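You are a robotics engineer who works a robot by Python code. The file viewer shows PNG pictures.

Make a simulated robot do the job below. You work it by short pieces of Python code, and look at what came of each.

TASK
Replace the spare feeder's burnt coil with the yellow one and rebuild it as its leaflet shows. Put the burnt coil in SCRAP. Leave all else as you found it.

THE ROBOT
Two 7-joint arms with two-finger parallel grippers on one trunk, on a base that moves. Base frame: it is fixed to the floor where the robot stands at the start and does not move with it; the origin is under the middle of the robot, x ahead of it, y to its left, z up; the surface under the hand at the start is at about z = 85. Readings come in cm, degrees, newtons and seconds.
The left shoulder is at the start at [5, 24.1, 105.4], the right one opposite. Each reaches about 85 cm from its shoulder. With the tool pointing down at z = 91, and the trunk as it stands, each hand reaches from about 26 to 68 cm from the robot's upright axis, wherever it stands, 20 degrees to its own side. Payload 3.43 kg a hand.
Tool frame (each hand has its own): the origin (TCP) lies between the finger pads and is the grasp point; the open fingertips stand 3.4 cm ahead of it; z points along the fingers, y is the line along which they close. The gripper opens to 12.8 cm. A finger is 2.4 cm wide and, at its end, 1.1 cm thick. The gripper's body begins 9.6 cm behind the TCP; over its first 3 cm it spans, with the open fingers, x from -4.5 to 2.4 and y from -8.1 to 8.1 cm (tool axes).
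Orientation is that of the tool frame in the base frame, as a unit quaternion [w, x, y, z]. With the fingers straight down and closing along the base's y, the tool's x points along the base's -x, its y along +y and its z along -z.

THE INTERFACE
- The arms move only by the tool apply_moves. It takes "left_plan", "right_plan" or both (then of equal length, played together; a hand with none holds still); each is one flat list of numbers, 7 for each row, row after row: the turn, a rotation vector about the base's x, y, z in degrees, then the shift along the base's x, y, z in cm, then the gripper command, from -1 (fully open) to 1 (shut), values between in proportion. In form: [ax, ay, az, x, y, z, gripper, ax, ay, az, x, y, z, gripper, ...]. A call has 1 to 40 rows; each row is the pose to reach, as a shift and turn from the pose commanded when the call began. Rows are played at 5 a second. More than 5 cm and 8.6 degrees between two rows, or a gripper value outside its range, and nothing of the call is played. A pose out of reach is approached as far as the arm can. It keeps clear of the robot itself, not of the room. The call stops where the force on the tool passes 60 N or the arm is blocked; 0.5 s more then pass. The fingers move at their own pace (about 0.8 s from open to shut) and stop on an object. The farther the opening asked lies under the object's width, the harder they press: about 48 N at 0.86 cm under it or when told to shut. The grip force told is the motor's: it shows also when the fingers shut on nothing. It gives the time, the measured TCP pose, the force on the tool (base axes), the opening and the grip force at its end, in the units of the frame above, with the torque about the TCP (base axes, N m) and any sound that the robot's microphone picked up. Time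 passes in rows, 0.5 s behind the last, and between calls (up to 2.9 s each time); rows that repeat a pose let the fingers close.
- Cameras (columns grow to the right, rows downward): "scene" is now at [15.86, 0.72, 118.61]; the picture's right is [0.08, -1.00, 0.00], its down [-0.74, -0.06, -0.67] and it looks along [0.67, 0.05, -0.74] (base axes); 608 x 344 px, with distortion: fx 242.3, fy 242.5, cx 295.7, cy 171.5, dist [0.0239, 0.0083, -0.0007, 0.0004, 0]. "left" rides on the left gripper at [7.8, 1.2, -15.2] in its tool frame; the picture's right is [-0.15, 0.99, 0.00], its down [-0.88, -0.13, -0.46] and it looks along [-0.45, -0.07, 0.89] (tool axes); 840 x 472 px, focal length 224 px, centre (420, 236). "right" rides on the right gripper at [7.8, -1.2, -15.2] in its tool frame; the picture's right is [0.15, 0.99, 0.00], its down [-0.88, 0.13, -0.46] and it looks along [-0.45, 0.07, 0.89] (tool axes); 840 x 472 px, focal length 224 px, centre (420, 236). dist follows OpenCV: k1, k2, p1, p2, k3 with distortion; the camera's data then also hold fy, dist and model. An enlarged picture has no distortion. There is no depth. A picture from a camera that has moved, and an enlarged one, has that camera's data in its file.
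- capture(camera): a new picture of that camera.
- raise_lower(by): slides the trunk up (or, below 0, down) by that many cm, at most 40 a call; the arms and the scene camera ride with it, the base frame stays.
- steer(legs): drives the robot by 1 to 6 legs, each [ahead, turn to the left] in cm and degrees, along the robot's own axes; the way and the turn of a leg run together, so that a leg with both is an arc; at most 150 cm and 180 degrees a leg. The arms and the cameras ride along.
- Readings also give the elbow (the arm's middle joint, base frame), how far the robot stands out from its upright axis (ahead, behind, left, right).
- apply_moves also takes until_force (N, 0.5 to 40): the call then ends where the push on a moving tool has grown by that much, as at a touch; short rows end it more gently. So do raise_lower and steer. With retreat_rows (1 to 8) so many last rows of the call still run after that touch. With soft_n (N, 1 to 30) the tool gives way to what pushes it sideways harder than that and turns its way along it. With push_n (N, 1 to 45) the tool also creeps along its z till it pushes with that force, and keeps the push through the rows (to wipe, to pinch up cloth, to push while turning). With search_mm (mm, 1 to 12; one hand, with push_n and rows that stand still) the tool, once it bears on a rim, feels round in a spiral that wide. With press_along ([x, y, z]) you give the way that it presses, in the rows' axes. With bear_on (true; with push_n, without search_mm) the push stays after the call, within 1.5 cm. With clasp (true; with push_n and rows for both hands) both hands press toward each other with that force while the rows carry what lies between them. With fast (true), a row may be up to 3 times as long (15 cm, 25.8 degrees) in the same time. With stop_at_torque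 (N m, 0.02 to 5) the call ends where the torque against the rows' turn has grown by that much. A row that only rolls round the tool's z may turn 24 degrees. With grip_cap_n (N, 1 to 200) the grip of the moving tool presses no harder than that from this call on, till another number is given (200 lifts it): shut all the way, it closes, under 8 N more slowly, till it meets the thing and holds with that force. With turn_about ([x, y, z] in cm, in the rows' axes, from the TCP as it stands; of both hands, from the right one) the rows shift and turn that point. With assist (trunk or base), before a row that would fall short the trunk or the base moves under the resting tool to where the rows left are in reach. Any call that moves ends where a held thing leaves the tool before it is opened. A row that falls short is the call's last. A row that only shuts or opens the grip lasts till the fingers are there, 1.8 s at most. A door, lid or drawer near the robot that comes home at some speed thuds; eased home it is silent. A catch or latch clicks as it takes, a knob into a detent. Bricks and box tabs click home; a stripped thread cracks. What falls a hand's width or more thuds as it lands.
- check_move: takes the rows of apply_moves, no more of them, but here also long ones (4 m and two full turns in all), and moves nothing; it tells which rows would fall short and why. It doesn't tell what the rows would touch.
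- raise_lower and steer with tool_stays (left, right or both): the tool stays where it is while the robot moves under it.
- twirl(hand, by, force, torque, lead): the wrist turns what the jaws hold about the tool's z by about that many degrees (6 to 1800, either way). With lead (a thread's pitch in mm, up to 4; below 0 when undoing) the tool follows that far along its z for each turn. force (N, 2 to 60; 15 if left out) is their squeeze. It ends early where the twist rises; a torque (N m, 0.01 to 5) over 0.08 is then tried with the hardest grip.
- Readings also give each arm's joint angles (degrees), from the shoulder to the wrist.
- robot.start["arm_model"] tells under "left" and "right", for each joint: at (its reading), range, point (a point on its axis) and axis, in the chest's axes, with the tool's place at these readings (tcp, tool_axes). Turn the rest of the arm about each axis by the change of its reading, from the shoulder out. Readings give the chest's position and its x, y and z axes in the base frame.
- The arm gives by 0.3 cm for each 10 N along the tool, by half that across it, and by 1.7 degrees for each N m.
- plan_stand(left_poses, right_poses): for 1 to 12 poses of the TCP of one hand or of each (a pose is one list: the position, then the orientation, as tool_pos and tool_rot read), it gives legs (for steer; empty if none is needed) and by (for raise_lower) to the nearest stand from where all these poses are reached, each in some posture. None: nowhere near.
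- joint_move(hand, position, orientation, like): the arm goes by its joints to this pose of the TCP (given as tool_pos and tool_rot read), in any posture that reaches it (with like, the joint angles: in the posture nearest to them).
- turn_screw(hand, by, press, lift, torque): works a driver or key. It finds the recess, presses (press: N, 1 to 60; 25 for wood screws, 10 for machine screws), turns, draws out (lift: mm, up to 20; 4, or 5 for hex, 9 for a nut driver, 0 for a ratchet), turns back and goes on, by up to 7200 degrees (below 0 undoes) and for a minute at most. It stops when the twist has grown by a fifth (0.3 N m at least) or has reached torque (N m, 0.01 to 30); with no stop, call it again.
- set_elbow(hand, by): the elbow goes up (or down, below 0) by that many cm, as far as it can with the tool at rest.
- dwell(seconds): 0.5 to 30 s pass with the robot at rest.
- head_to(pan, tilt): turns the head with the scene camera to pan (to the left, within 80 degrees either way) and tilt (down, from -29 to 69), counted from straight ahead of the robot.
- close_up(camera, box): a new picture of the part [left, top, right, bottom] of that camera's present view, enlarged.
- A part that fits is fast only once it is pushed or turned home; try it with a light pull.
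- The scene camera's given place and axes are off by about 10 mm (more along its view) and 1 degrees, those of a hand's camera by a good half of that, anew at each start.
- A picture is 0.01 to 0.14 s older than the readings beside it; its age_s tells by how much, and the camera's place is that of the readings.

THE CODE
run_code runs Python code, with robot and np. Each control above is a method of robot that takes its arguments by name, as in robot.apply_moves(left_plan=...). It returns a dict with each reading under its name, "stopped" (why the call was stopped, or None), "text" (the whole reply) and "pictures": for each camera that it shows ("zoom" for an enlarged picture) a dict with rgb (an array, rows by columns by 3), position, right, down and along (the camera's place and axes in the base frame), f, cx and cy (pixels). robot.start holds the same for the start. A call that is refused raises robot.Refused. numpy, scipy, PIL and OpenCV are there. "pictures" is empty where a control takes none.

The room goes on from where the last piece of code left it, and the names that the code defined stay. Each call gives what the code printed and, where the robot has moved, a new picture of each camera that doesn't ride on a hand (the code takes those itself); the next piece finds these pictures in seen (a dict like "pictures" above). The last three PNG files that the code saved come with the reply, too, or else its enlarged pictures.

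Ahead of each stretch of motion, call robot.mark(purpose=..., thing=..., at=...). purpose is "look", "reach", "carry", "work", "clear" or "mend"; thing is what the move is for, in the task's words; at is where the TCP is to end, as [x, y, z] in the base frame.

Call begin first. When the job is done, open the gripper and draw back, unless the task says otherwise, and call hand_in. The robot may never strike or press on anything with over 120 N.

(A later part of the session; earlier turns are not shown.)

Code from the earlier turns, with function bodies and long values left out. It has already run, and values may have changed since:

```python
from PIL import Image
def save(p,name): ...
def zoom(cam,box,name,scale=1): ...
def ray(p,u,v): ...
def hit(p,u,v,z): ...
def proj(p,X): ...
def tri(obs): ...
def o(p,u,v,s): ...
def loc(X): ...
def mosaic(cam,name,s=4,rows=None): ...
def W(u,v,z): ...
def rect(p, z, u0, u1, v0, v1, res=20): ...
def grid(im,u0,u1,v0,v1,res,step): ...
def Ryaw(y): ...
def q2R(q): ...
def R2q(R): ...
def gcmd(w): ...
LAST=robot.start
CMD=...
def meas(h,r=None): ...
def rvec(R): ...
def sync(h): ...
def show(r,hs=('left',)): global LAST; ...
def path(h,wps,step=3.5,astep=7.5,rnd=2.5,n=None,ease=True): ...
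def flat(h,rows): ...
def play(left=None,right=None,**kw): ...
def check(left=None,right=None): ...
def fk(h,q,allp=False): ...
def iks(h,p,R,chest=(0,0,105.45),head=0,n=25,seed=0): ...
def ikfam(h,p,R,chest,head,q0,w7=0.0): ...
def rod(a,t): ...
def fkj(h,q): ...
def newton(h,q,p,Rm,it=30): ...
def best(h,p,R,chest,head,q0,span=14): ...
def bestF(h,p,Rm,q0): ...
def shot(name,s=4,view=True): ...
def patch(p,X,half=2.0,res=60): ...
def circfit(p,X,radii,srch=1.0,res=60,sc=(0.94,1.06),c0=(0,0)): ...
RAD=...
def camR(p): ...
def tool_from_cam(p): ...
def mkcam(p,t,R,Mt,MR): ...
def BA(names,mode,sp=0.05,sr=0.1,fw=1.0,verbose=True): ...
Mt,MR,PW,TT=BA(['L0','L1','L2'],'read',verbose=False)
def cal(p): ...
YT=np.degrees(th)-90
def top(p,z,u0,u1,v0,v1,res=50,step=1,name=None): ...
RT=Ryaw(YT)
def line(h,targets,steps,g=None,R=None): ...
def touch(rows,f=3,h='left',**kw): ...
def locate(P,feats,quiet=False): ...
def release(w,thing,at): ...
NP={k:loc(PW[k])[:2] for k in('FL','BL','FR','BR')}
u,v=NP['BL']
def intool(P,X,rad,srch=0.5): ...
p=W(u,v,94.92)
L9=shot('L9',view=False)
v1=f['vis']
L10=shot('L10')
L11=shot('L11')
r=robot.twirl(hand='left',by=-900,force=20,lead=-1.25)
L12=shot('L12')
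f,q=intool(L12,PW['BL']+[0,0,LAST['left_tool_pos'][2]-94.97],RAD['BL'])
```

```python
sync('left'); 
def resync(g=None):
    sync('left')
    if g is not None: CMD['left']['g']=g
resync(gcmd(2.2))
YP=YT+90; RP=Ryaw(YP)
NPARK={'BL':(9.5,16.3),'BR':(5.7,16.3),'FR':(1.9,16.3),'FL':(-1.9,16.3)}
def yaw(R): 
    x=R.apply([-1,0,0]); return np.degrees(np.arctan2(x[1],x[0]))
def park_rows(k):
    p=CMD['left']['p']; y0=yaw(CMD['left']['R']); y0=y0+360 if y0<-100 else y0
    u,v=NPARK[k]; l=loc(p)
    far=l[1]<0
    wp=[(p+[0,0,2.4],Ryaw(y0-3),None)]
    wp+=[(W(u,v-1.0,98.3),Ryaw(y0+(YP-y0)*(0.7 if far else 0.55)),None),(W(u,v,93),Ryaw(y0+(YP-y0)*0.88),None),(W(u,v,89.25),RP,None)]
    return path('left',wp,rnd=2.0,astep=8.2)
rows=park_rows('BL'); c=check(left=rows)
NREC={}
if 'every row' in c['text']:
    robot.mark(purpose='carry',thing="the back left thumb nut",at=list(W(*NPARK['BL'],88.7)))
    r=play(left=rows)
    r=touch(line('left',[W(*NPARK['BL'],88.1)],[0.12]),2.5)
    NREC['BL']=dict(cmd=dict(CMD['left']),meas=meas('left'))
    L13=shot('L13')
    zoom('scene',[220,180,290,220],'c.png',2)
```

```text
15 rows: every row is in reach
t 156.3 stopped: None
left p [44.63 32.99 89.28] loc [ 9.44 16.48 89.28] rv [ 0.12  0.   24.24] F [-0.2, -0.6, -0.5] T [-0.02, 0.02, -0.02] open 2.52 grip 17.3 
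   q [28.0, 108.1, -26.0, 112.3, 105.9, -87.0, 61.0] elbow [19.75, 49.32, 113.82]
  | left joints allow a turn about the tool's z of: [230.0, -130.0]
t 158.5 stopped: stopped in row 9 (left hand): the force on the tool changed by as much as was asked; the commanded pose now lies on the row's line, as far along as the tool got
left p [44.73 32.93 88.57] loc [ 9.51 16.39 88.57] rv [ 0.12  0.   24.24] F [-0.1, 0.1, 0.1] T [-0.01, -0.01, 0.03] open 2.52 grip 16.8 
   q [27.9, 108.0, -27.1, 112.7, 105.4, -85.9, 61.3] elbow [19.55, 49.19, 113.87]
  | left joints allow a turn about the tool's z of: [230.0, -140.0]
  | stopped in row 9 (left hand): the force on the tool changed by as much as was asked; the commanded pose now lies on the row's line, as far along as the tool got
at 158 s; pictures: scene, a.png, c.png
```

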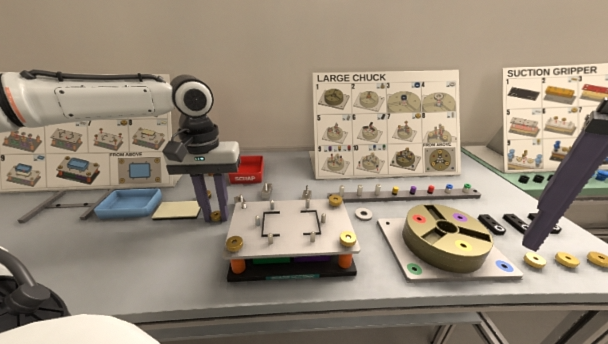

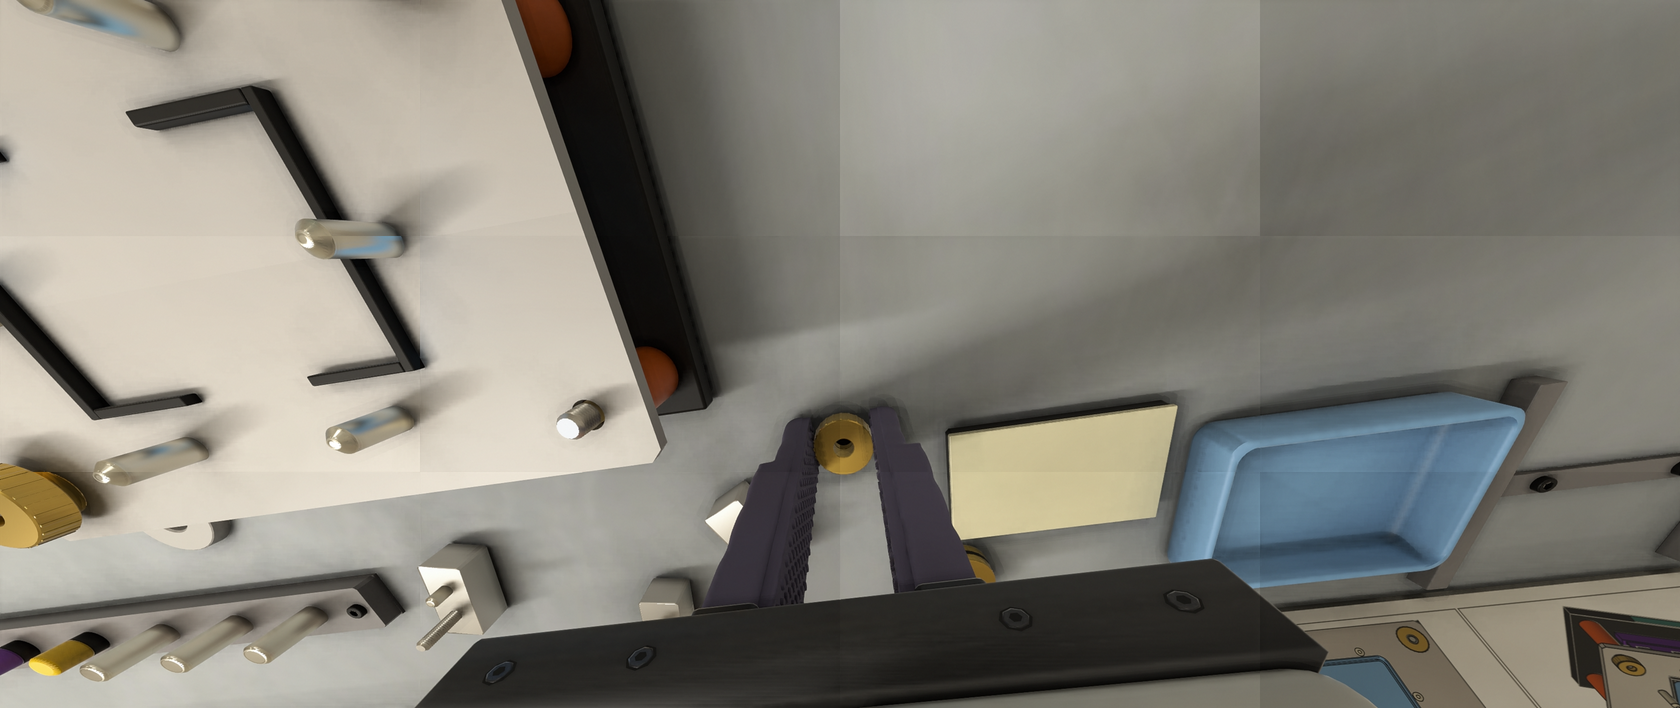

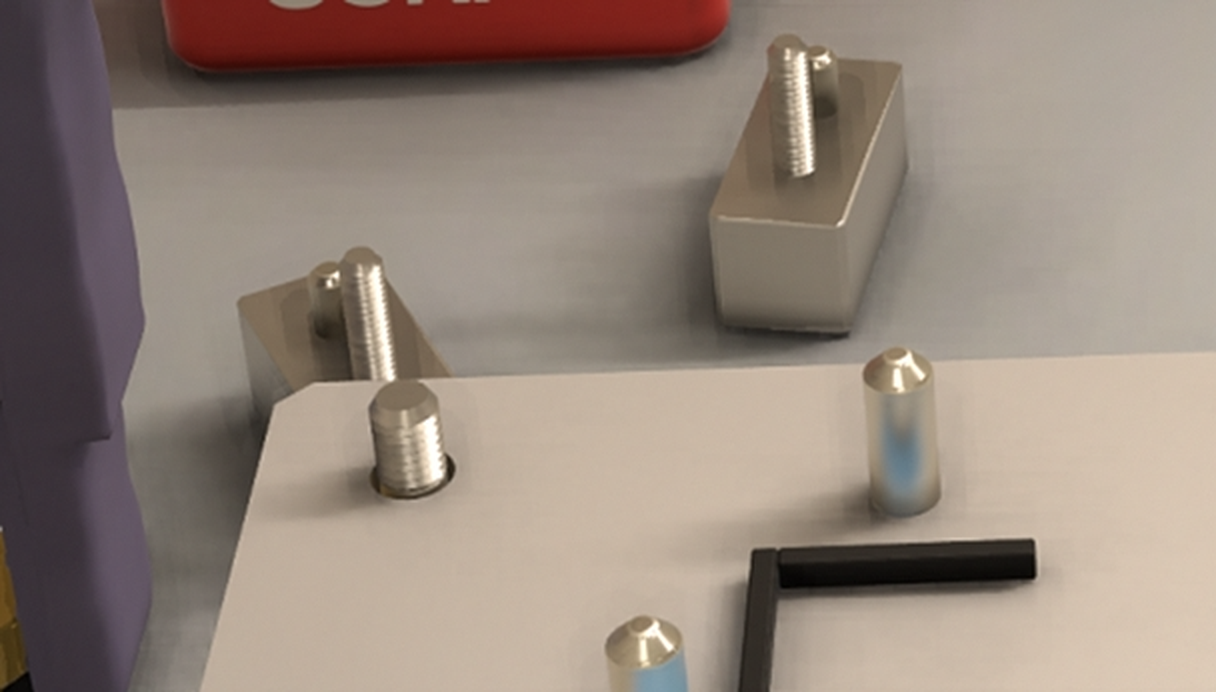

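```python
NN={'BL':'the back left thumb nut','BR':'the back right thumb nut','FR':'the front right thumb nut','FL':'the front left thumb nut'}
def goto_nut(k,prev):
    l=loc(CMD['left']['p'])
    release(4.0,NN[prev],W(l[0],l[1],95))
    u,v=NP[k]
    robot.mark(purpose='reach',thing=NN[k],at=list(W(u,v,94.95)))
    rows=path('left',[(W(l[0],l[1],92),None,None),(W(l[0],l[1],98.6),Ryaw(YP-(10 if v<0 else 20)),None),(W(u,v,98.6),Ryaw(YT+8),gcmd(4.2)),(W(u,v,95.0),RT,None)],rnd=2.0,astep=8.2)
    c=check(left=rows); assert 'every row' in c['text']
    r=play(left=rows)
    P=shot('n'+k)
    f,q=intool(P,PW[k],RAD[k]); print(loc(f['X']),f['r'],'in tool',q)
    Image.fromarray(f['vis']).resize((480,480)).save('b.png')
    return q
q=goto_nut('BR','BL')
```

```text
t 159.2 stopped: None
left p [44.73 32.93 88.57] loc [ 9.51 16.39 88.57] rv [ 0.12  0.   24.24] F [0.1, 0.4, -0.7] T [0.02, 0.0, -0.02] open 4.04 grip 0.1 
   q [27.9, 108.0, -27.1, 112.7, 105.4, -85.9, 61.3] elbow [19.55, 49.19, 113.87]
  | left joints allow a turn about the tool's z of: [230.0, -140.0]
15 rows: every row is in reach
t 162.9 stopped: None
left p [51.21  7.9  94.89] loc [ 5.19 -9.1  94.89] rv [ -0.12   0.   -65.82] F [-0.2, -0.4, -0.5] T [-0.02, -0.01, -0.02] open 4.5 grip 0.0 
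   q [-44.1, 137.1, 47.7, 92.7, 121.8, -82.5, -7.3] elbow [34.24, 32.41, 121.44]
  | left joints allow a turn about the tool's z of: [170.0, -180.0]
[ 5.28 -9.32 92.55] [1.27 0.46] in tool [-0.22  0.1   2.34]
at 163 s; pictures: scene, a.png, b.png
```

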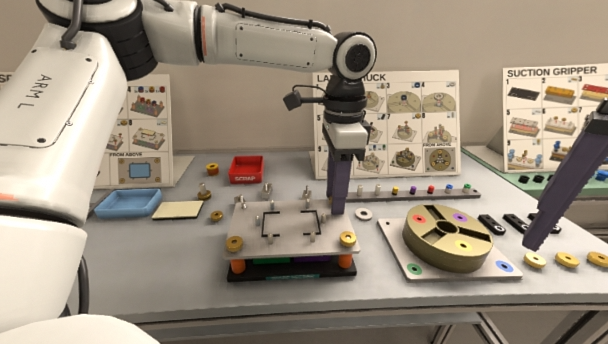

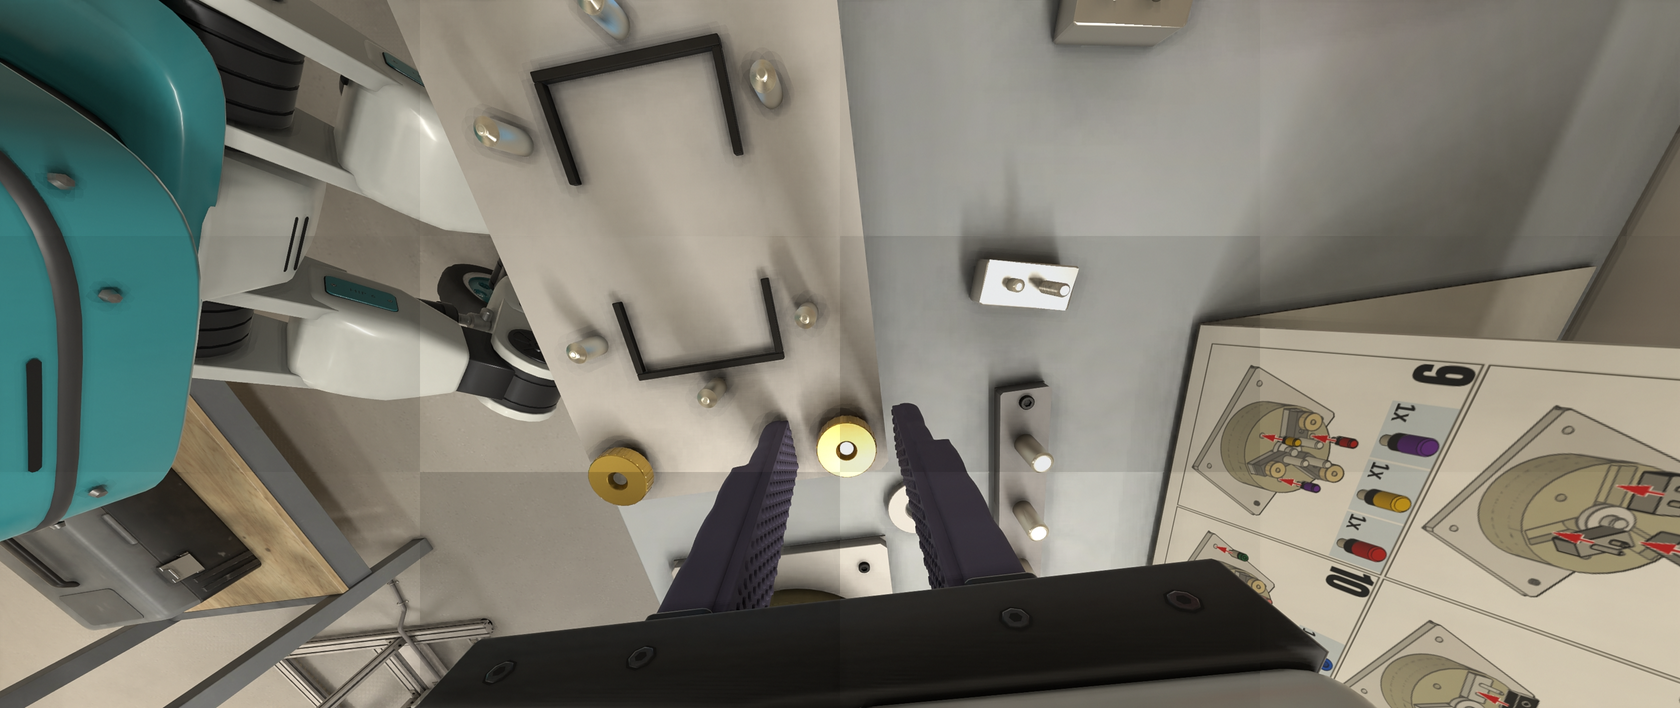

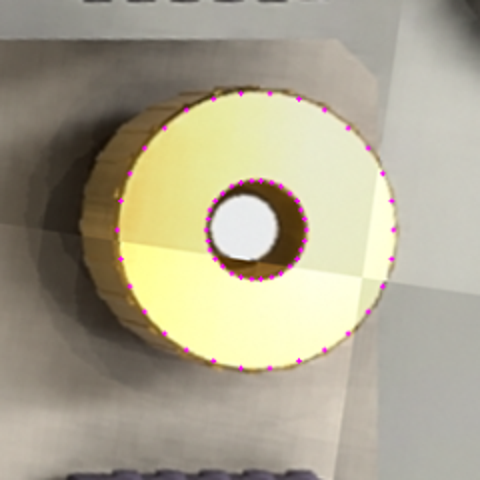

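```python
def undo(k,q,first=-1800):
    robot.mark(purpose='work',thing=NN[k],at=list(W(*NP[k],96.1)))
    p=CMD['left']['p']+RT.apply([q[0]*0.9,q[1],0])
    r=play(left=[(p,RT,gcmd(2.2))])
    tot=0
    for i in range(3):
        r=robot.twirl(hand='left',by=first if i==0 else -1000,force=20,lead=-1.25,**(dict(torque=1.0) if i==0 else {})); show(r)
        tot+=r['fingers rolled']
        if r['stopped'] or tot<-1900: break
    print('total',tot)
    resync(gcmd(2.2))
    P=shot('o'+k)
    f,q=intool(P,PW[k]+[0,0,LAST['left_tool_pos'][2]-94.97],RAD[k]); print(loc(f['X']),f['r'],'in tool',q)
    Image.fromarray(f['vis']).resize((480,480)).save('b.png')
    return r
r=undo('BR',q)
```

```text
t 163.4 stopped: None
left p [51.14  7.92 94.96] loc [ 5.13 -9.06 94.96] rv [  0.     0.24 -65.92] F [-1.2, 3.3, -0.8] T [0.08, -0.01, 0.0] open 2.53 grip 14.9 
   q [-44.4, 137.4, 47.7, 92.2, 121.9, -82.7, -7.6] elbow [34.22, 32.13, 121.37]
  | left joints allow a turn about the tool's z of: [170.0, -180.0]
t 237.2 stopped: None
left p [51.34  7.8  95.42] loc [ 5.27 -9.25 95.42] rv [ 0.26  0.64 93.65] F [0.5, -0.1, -0.4] T [-0.01, -0.01, 0.01] open 3.91 grip 0.0 
   q [-34.7, 146.9, 29.8, 91.4, 136.0, -73.5, 143.4] elbow [31.51, 29.28, 126.1]
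  | fingers rolled: -1060.0
  | strokes: 7
t 279.0 stopped: it has come off its thread and is still held
left p [51.36  7.91 95.88] loc [ 5.33 -9.16 95.88] rv [ 0.26  0.77 94.21] F [0.2, 0.0, 0.1] T [0.01, 0.02, 0.0] open 2.53 grip 17.5 
   q [-36.8, 143.8, 35.2, 90.7, 132.0, -77.2, 146.2] elbow [32.5, 30.39, 125.17]
  | fingers rolled: -540.0
  | strokes: 4
  | stopped: it has come off its thread and is still held
total -1600.0
[ 5.35 -9.11 93.46] [1.28 0.44] in tool [-0.07 -0.03  2.42]
at 279 s; pictures: scene, a.png, b.png
```

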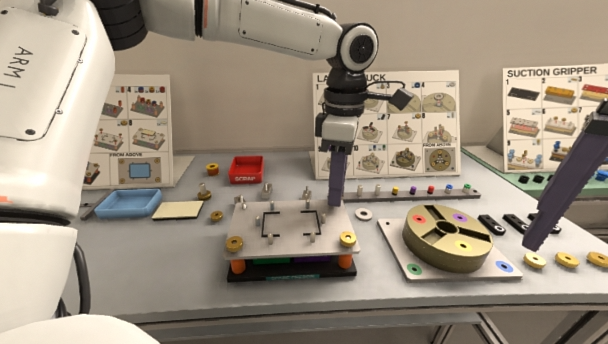

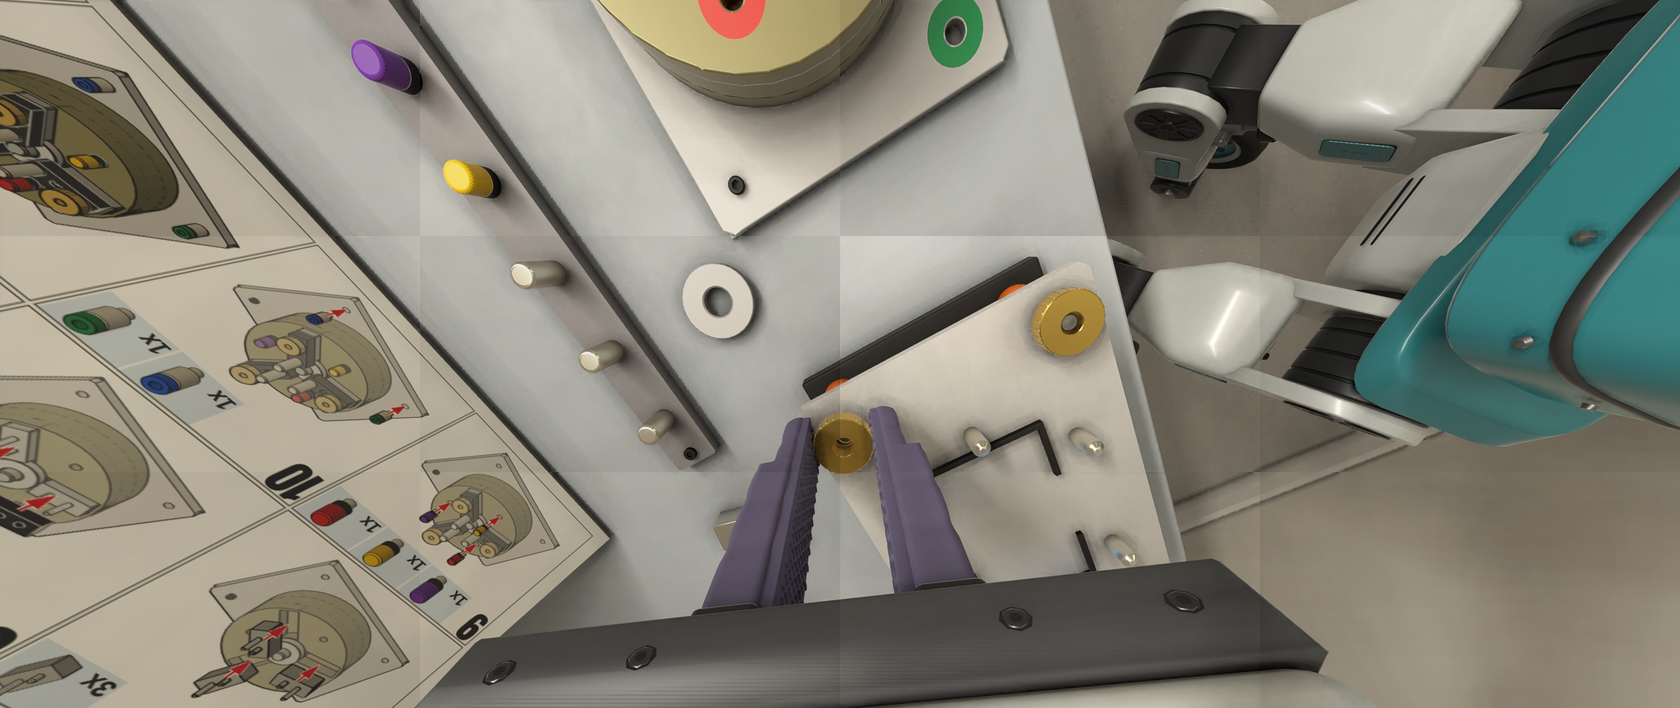

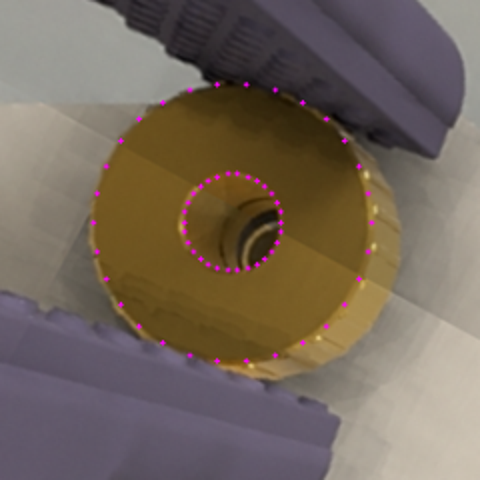

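```python
def park(k):
    rows=park_rows(k); c=check(left=rows); assert 'every row' in c['text']
    robot.mark(purpose='carry',thing=NN[k],at=list(W(*NPARK[k],88.6)))
    r=play(left=rows)
    r=touch(line('left',[W(*NPARK[k],88.0)],[0.12]),2.5)
    NREC[k]=dict(cmd=dict(CMD['left']),meas=meas('left'))
    assert r['stopped'] and 2.3<r['left_opening']<2.7 and r['left_tool_pos'][2]<88.9
park('BR')
q=goto_nut('FR','BR')
```

```text
13 rows: every row is in reach
t 282.9 stopped: None
left p [41.15 31.36 89.28] loc [ 5.6  16.42 89.28] rv [ 0.12  0.23 24.13] F [0.1, -0.5, -0.4] T [0.04, -0.03, 0.0] open 2.53 grip 17.5 
   q [43.7, 107.0, -36.6, 120.6, 104.8, -91.1, 67.1] elbow [18.14, 50.27, 112.13]
  | left joints allow a turn about the tool's z of: [240.0, -130.0]
t 285.1 stopped: stopped in row 9 (left hand): the force on the tool changed by as much as was asked; the commanded pose now lies on the row's line, as far along as the tool got
left p [41.32 31.35 88.62] loc [ 5.75 16.34 88.62] rv [ 0.12  0.23 24.35] F [0.6, 0.0, 0.7] T [0.01, 0.01, 0.0] open 2.53 grip 17.7 
   q [43.3, 107.0, -37.7, 121.1, 104.1, -89.7, 67.4] elbow [18.17, 50.39, 111.92]
  | left joints allow a turn about the tool's z of: [240.0, -130.0]
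  | stopped in row 9 (left hand): the force on the tool changed by as much as was asked; the commanded pose now lies on the row's line, as far along as the tool got
t 285.6 stopped: None
left p [41.32 31.34 88.62] loc [ 5.75 16.33 88.62] rv [ 0.12  0.23 24.35] F [-0.3, -0.6, 0.4] T [-0.02, -0.01, -0.04] open 3.98 grip 0.0 
   q [43.3, 107.0, -37.7, 121.1, 104.1, -89.7, 67.4] elbow [18.17, 50.39, 111.92]
  | left joints allow a turn about the tool's z of: [240.0, -130.0]
15 rows: every row is in reach
t 289.0 stopped: None
left p [41.8   3.41 94.97] loc [-5.23 -9.35 94.97] rv [  0.24   0.12 -65.92] F [0.0, -0.3, -0.9] T [0.02, 0.01, -0.01] open 4.13 grip 0.1 
   q [-42.6, 138.4, 55.8, 109.0, 122.2, -81.2, 11.4] elbow [33.66, 32.05, 122.16]
  | left joints allow a turn about the tool's z of: [190.0, -170.0]
[-5.22 -9.24 92.55] [1.26 0.46] in tool [0.1  0.01 2.42]
at 289 s; pictures: scene, a.png, b.png
```

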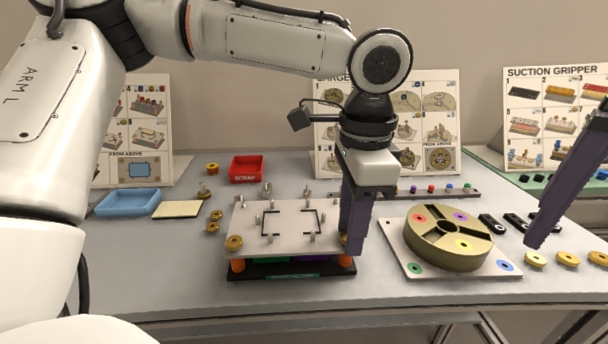

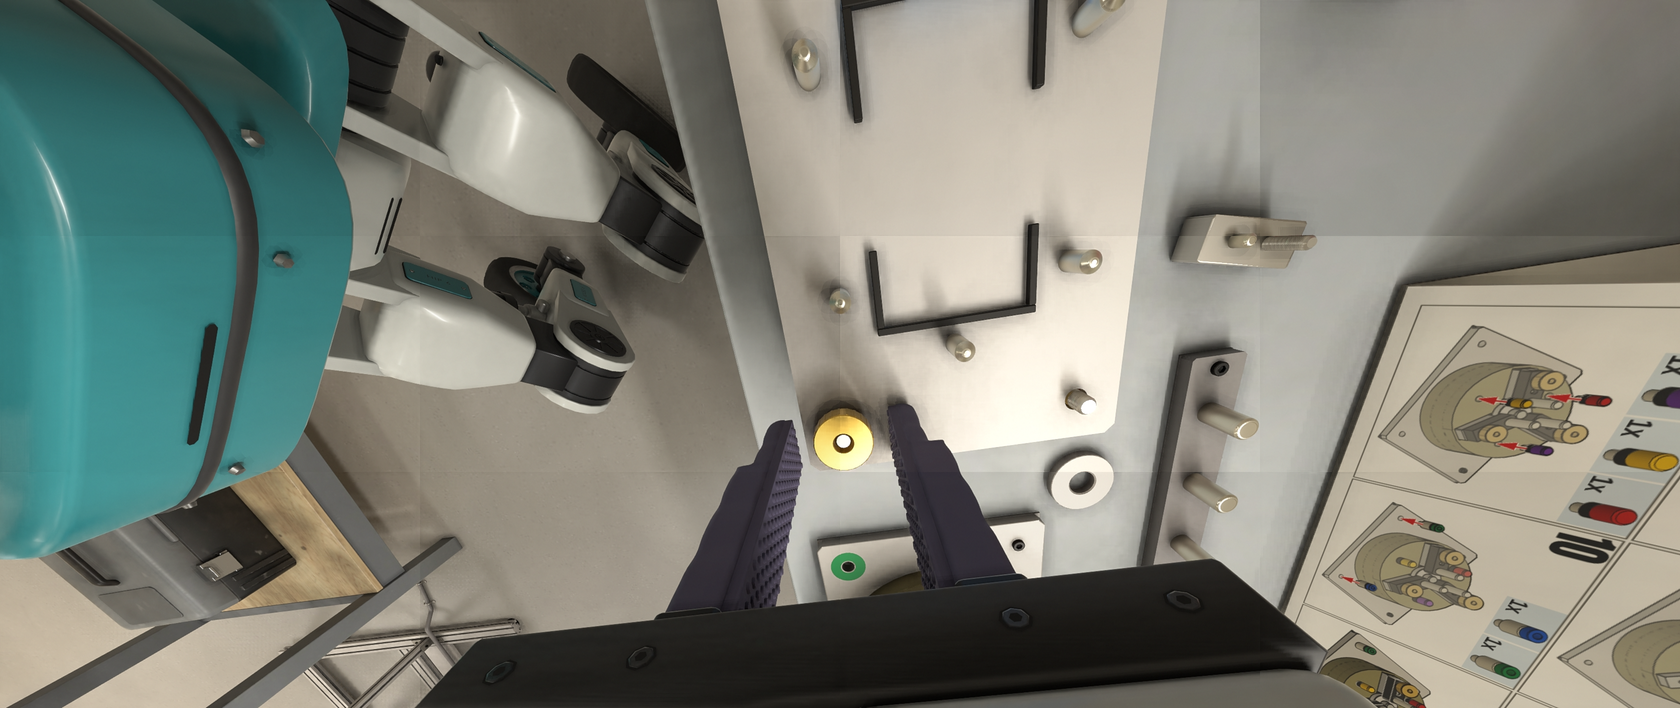

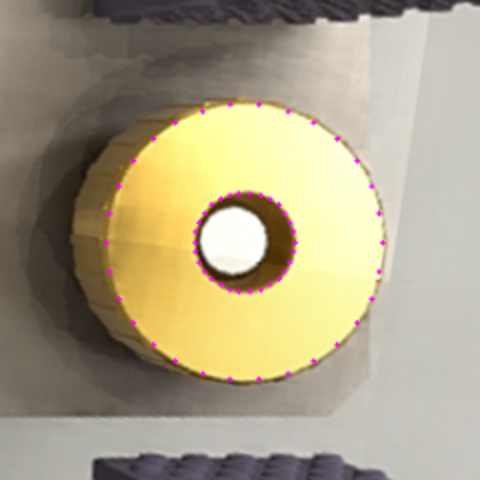

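```python
r=undo('FR',q)
```

```text
t 290.3 stopped: None
left p [41.86  3.52 94.96] loc [-5.13 -9.28 94.96] rv [  0.    -0.12 -65.92] F [0.5, -0.2, 0.1] T [-0.01, -0.02, 0.0] open 2.5 grip 14.6 
   q [-42.3, 137.8, 55.7, 109.6, 122.0, -81.0, 11.5] elbow [33.54, 32.3, 122.05]
  | left joints allow a turn about the tool's z of: [190.0, -170.0]
t 361.8 stopped: None
left p [41.83  3.61 95.49] loc [-5.13 -9.18 95.49] rv [ 0.    0.25 84.57] F [0.3, 0.4, -0.1] T [0.02, -0.03, 0.0] open 3.96 grip 0.1 
   q [-29.7, 146.9, 38.5, 108.8, 134.3, -71.1, 152.7] elbow [29.8, 29.78, 127.71]
  | fingers rolled: -1050.0
  | strokes: 7
t 403.3 stopped: it has come off its thread and is still held
left p [41.89  3.48 96.15] loc [-5.12 -9.33 96.15] rv [ 0.    0.25 84.73] F [0.2, 0.4, 0.1] T [0.04, 0.02, -0.02] open 2.49 grip 17.6 
   q [-32.3, 144.2, 43.2, 108.3, 131.4, -74.8, 155.4] elbow [30.89, 31.0, 126.56]
  | fingers rolled: -540.0
  | strokes: 4
  | stopped: it has come off its thread and is still held
total -1590.0
[-5.13 -9.35 93.73] [1.28 0.43] in tool [ 0.02 -0.01  2.42]
at 403 s; pictures: scene, a.png, b.png
```

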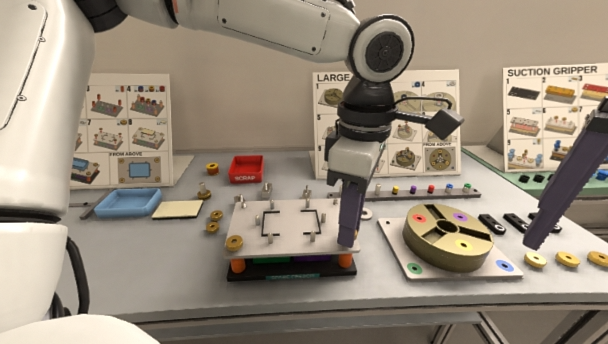

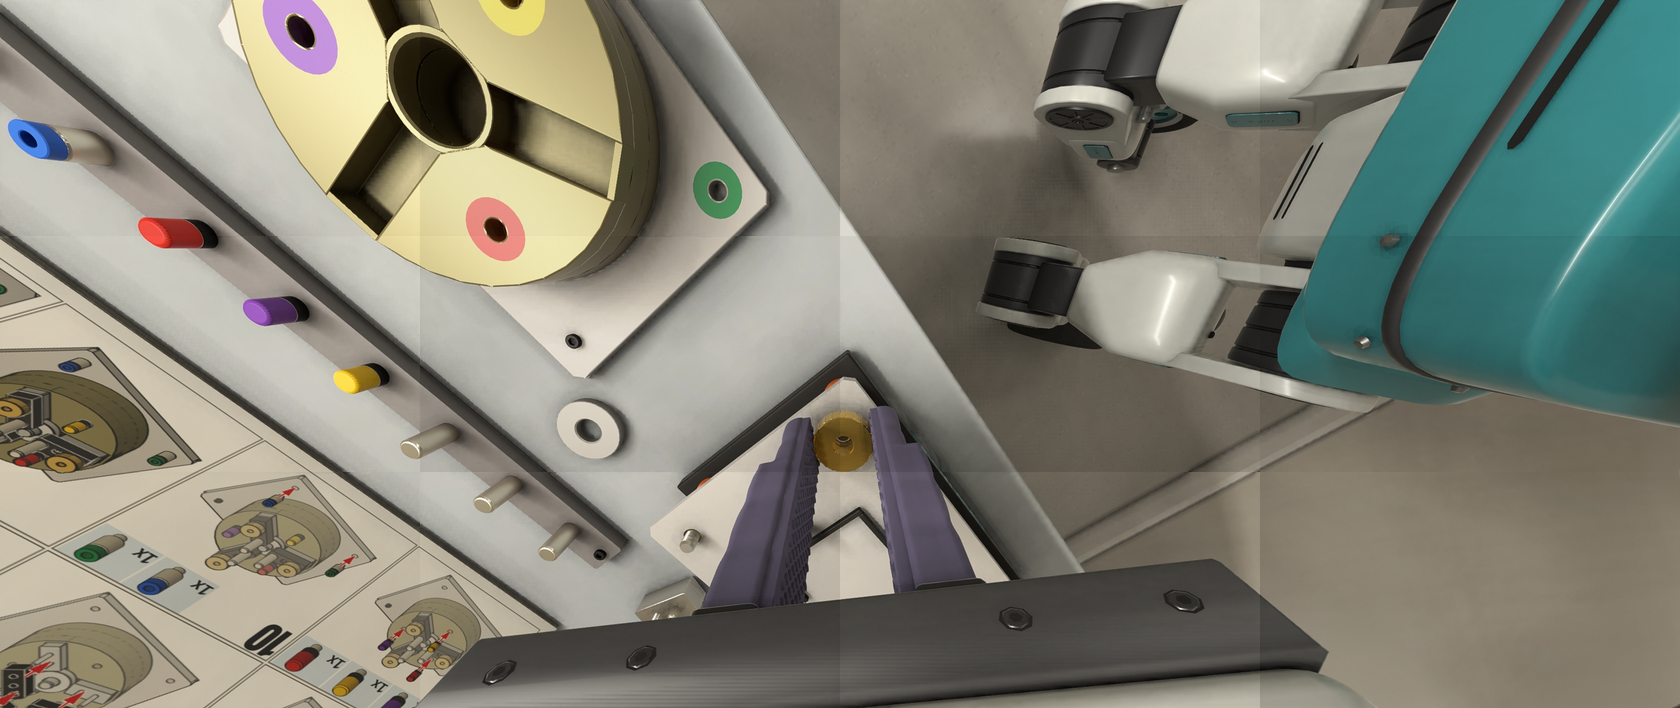

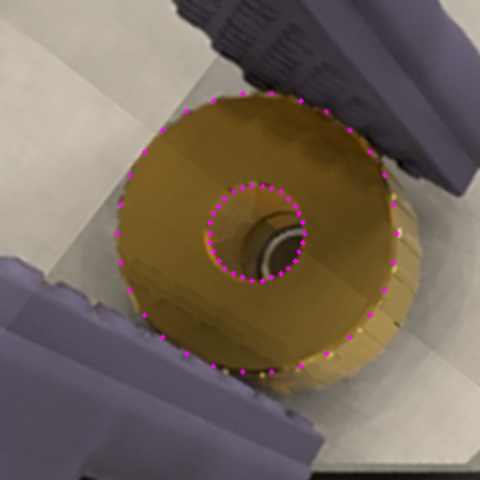

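```python
park('FR')
q=goto_nut('FL','FR')
```

```text
13 rows: every row is in reach
t 407.2 stopped: None
left p [37.65 29.89 89.11] loc [ 1.8  16.51 89.11] rv [ 0.35 -0.12 24.37] F [0.2, 0.7, -0.2] T [-0.02, -0.01, -0.02] open 2.49 grip 17.0 
   q [50.6, 109.8, -42.4, 129.3, 105.6, -89.9, 72.3] elbow [16.17, 50.81, 112.39]
  | left joints allow a turn about the tool's z of: [240.0, -120.0]
t 409.0 stopped: stopped in row 7 (left hand): the force on the tool changed by as much as was asked; the commanded pose now lies on the row's line, as far along as the tool got
left p [37.74 29.73 88.75] loc [ 1.82 16.33 88.75] rv [ 0.35 -0.23 24.49] F [-0.2, -0.1, -0.1] T [-0.03, -0.02, -0.02] open 2.49 grip 17.3 
   q [50.3, 109.8, -43.1, 129.4, 105.0, -89.0, 72.4] elbow [16.17, 50.81, 112.39]
  | left joints allow a turn about the tool's z of: [240.0, -100.0]
  | stopped in row 7 (left hand): the force on the tool changed by as much as was asked; the commanded pose now lies on the row's line, as far along as the tool got
t 409.8 stopped: None
left p [37.74 29.73 88.75] loc [ 1.82 16.33 88.75] rv [ 0.35 -0.23 24.49] F [0.0, 0.3, 0.3] T [-0.02, -0.02, 0.0] open 4.01 grip 0.0 
   q [50.3, 109.8, -43.1, 129.4, 105.0, -89.0, 72.4] elbow [16.17, 50.81, 112.39]
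  | left joints allow a turn about the tool's z of: [240.0, -100.0]
14 rows: every row is in reach
t 413.1 stopped: None
left p [34.17 20.3  94.95] loc [-5.29  9.18 94.95] rv [  0.    -0.24 -65.66] F [-1.1, 0.1, 0.4] T [0.03, 0.04, -0.02] open 4.11 grip 0.0 
   q [9.6, 108.9, 13.9, 134.4, 119.8, -92.7, 3.5] elbow [21.87, 47.84, 116.17]
  | left joints allow a turn about the tool's z of: [180.0, -190.0]
[-5.23  9.08 92.56] [1.27 0.46] in tool [-0.1   0.05  2.4 ]
at 413 s; pictures: scene, a.png, b.png
```

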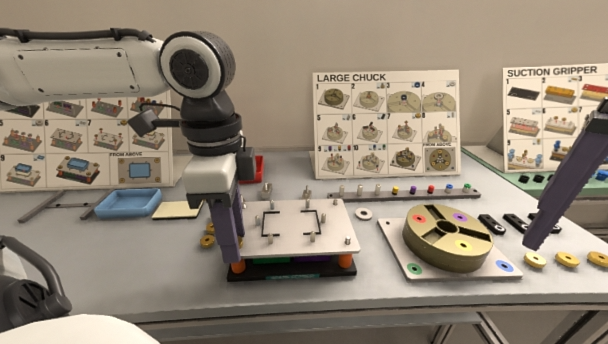

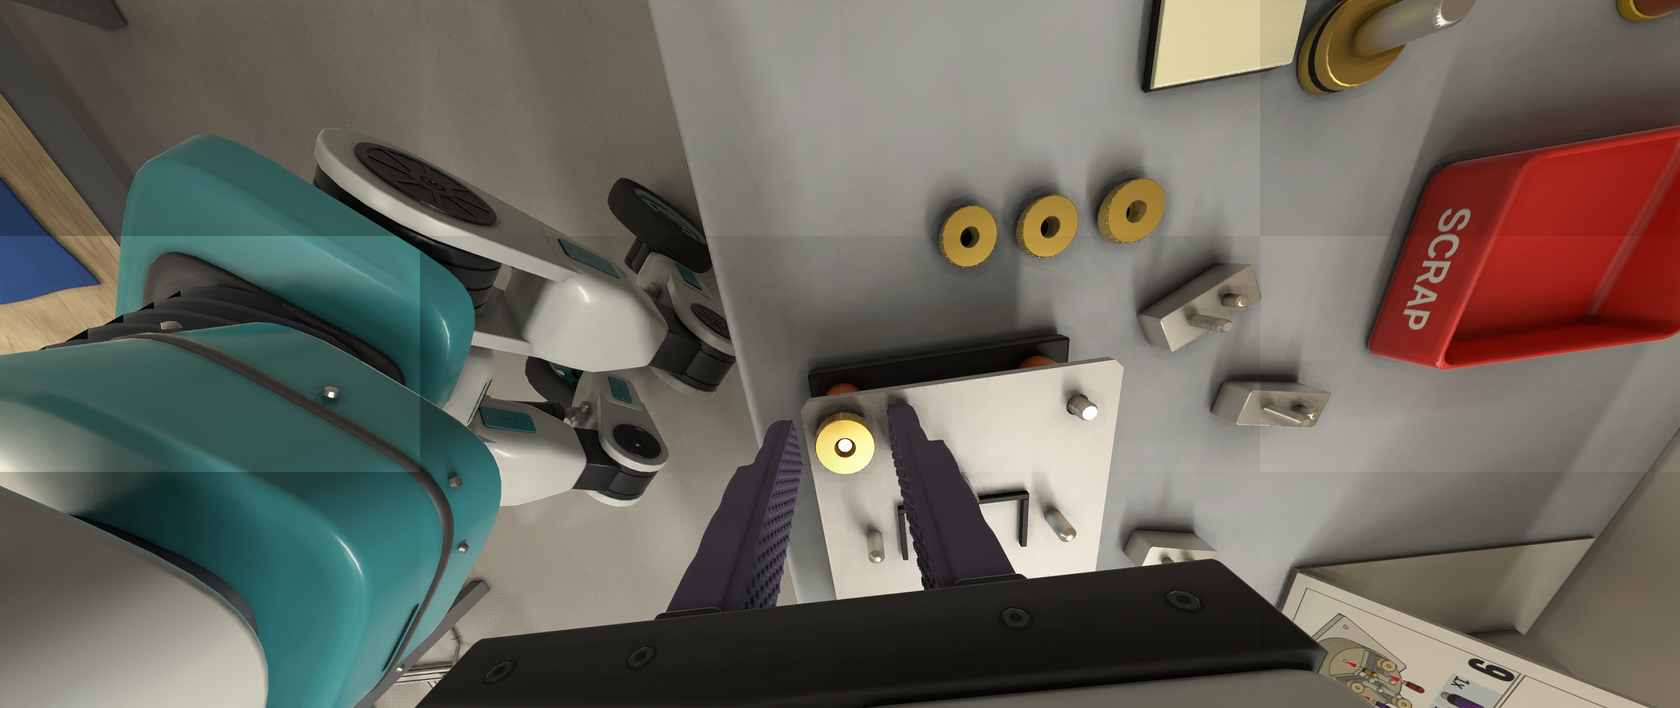

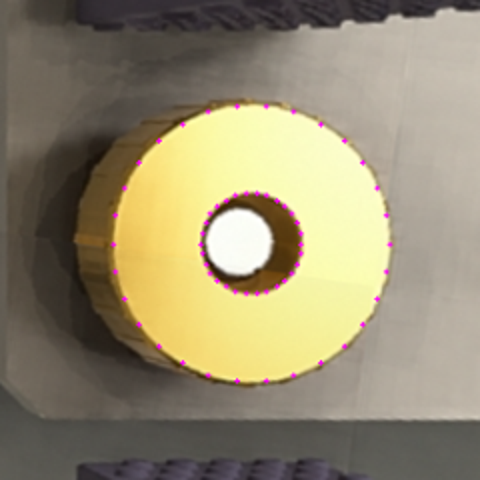

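```python
r=undo('FL',q)
rows=park_rows('FL'); c=check(left=rows)
```

```text
t 413.6 stopped: None
left p [34.19 20.31 94.98] loc [-5.27  9.18 94.98] rv [ -0.24  -0.24 -65.76] F [-0.5, -0.1, 0.1] T [-0.03, 0.07, -0.02] open 2.55 grip 15.2 
   q [9.5, 108.9, 13.8, 134.2, 119.8, -92.8, 3.2] elbow [21.65, 47.68, 115.78]
  | left joints allow a turn about the tool's z of: [180.0, -190.0]
t 485.3 stopped: None
left p [34.3  20.23 95.3 ] loc [-5.2   9.06 95.3 ] rv [ -0.66   0.26 104.79] F [-0.5, 0.6, 0.3] T [0.01, 0.01, 0.01] open 3.9 grip 0.0 
   q [14.9, 140.0, -4.6, 133.8, 136.8, -68.1, 153.5] elbow [14.47, 40.89, 128.54]
  | fingers rolled: -1070.0
  | strokes: 7
t 526.7 stopped: it has come off its thread and is still held
left p [34.17 20.42 96.01] loc [-5.24  9.29 96.01] rv [ -0.66   0.53 104.95] F [-0.1, -0.2, 0.1] T [-0.01, 0.0, -0.02] open 2.5 grip 17.4 
   q [16.2, 134.4, -1.6, 133.0, 134.3, -73.7, 157.5] elbow [14.9, 42.85, 126.28]
  | fingers rolled: -540.0
  | strokes: 4
  | stopped: it has come off its thread and is still held
total -1610.0
[-5.22  9.32 93.6 ] [1.26 0.43] in tool [-0.07 -0.01  2.41]
13 rows: every row is in reach
at 527 s; pictures: scene, a.png, b.png
```

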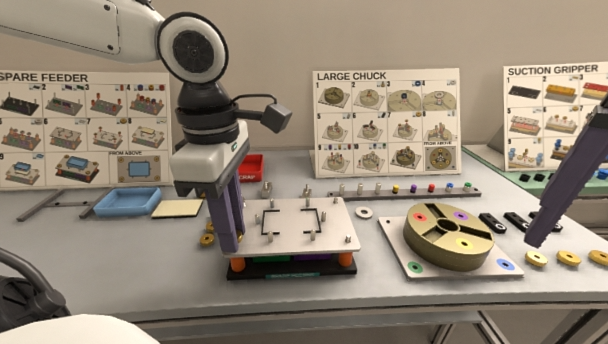

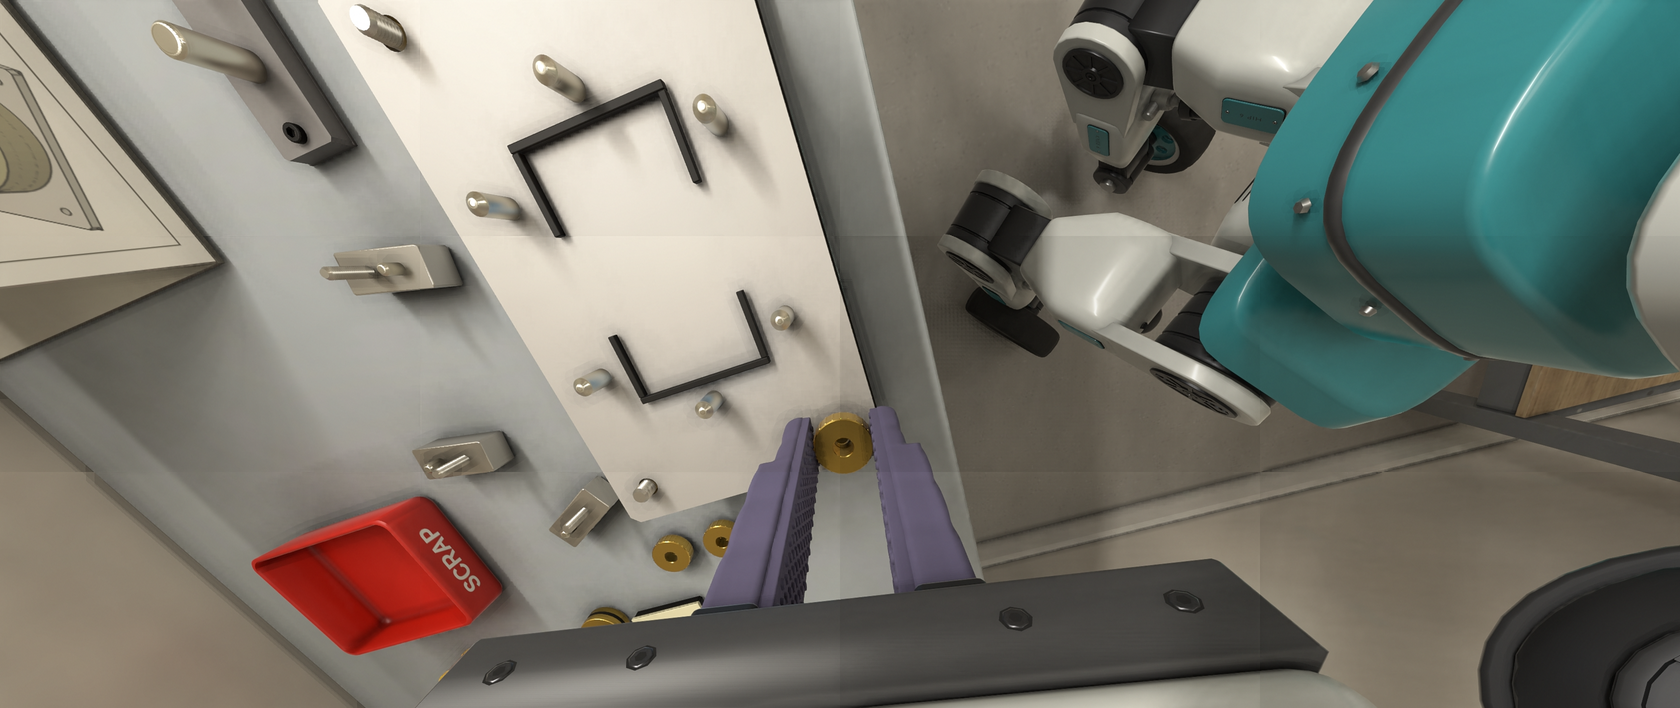

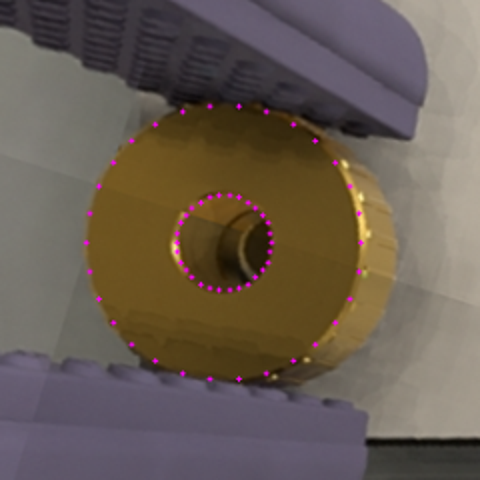

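```python
park('FL')
l=loc(CMD['left']['p'])
release(4.0,NN['FL'],W(l[0],l[1],95))
YD=YT+38.0; RDg=Ryaw(YD)
robot.mark(purpose='reach',thing="the spare feeder's top plate",at=list(W(0,0,94.9)))
rows=path('left',[(W(l[0],l[1],92),None,None),(W(l[0],l[1],98.8),Ryaw(YP-10),gcmd(4.6)),(W(0,0,98.8),Ryaw(YD+2),-1),(W(0,0,97.0),RDg,None)],rnd=2.0,astep=8.2)
c=check(left=rows); assert 'every row' in c['text']
r=play(left=rows+[rows[-1]])
L14=shot('L14')
top(cal(L14),93.2,-7.5,7.5,-11.5,11.5,55,name='b.png')
zoom('scene',[220,185,365,290],'c.png',2)
```

```text
13 rows: every row is in reach
t 529.6 stopped: None
left p [34.47 28.15 89.09] loc [-1.81 16.22 89.09] rv [ 0.    0.12 24.01] F [-0.5, -0.7, 0.7] T [-0.03, 0.0, 0.01] open 2.5 grip 17.5 
   q [45.6, 116.1, -37.3, 136.1, 110.6, -84.8, 74.8] elbow [14.05, 50.25, 115.04]
  | left joints allow a turn about the tool's z of: [250.0, -110.0]
t 531.7 stopped: stopped in row 8 (left hand): the force on the tool changed by as much as was asked; the commanded pose now lies on the row's line, as far along as the tool got
left p [34.44 28.19 88.52] loc [-1.82 16.27 88.52] rv [-0.12  0.23 24.13] F [0.1, -0.5, -0.1] T [0.0, -0.05, 0.0] open 2.5 grip 17.6 
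   q [45.2, 116.0, -38.4, 136.4, 109.6, -83.8, 75.1] elbow [14.05, 50.25, 115.04]
  | left joints allow a turn about the tool's z of: [250.0, -110.0]
  | stopped in row 8 (left hand): the force on the tool changed by as much as was asked; the commanded pose now lies on the row's line, as far along as the tool got
t 532.4 stopped: None
left p [34.44 28.19 88.51] loc [-1.82 16.27 88.51] rv [-0.12  0.23 24.13] F [0.1, 0.6, -0.3] T [-0.02, -0.03, -0.01] open 4.0 grip 0.2 
   q [45.2, 116.0, -38.4, 136.4, 109.6, -83.8, 75.0] elbow [14.05, 50.25, 115.04]
  | left joints allow a turn about the tool's z of: [250.0, -110.0]
11 rows: every row is in reach
t 535.1 stopped: None
left p [42.79 14.24 96.99] loc [ 0.1   0.13 96.99] rv [  0.12   0.12 -27.77] F [-0.2, 0.1, -0.3] T [-0.01, -0.02, 0.0] open 12.77 grip 0.1 
   q [-17.2, 130.4, 28.9, 113.2, 127.8, -81.0, 32.0] elbow [26.51, 39.36, 124.14]
  | left joints allow a turn about the tool's z of: [210.0, -150.0]
at 535 s; pictures: scene, a.png, b.png, c.png
```

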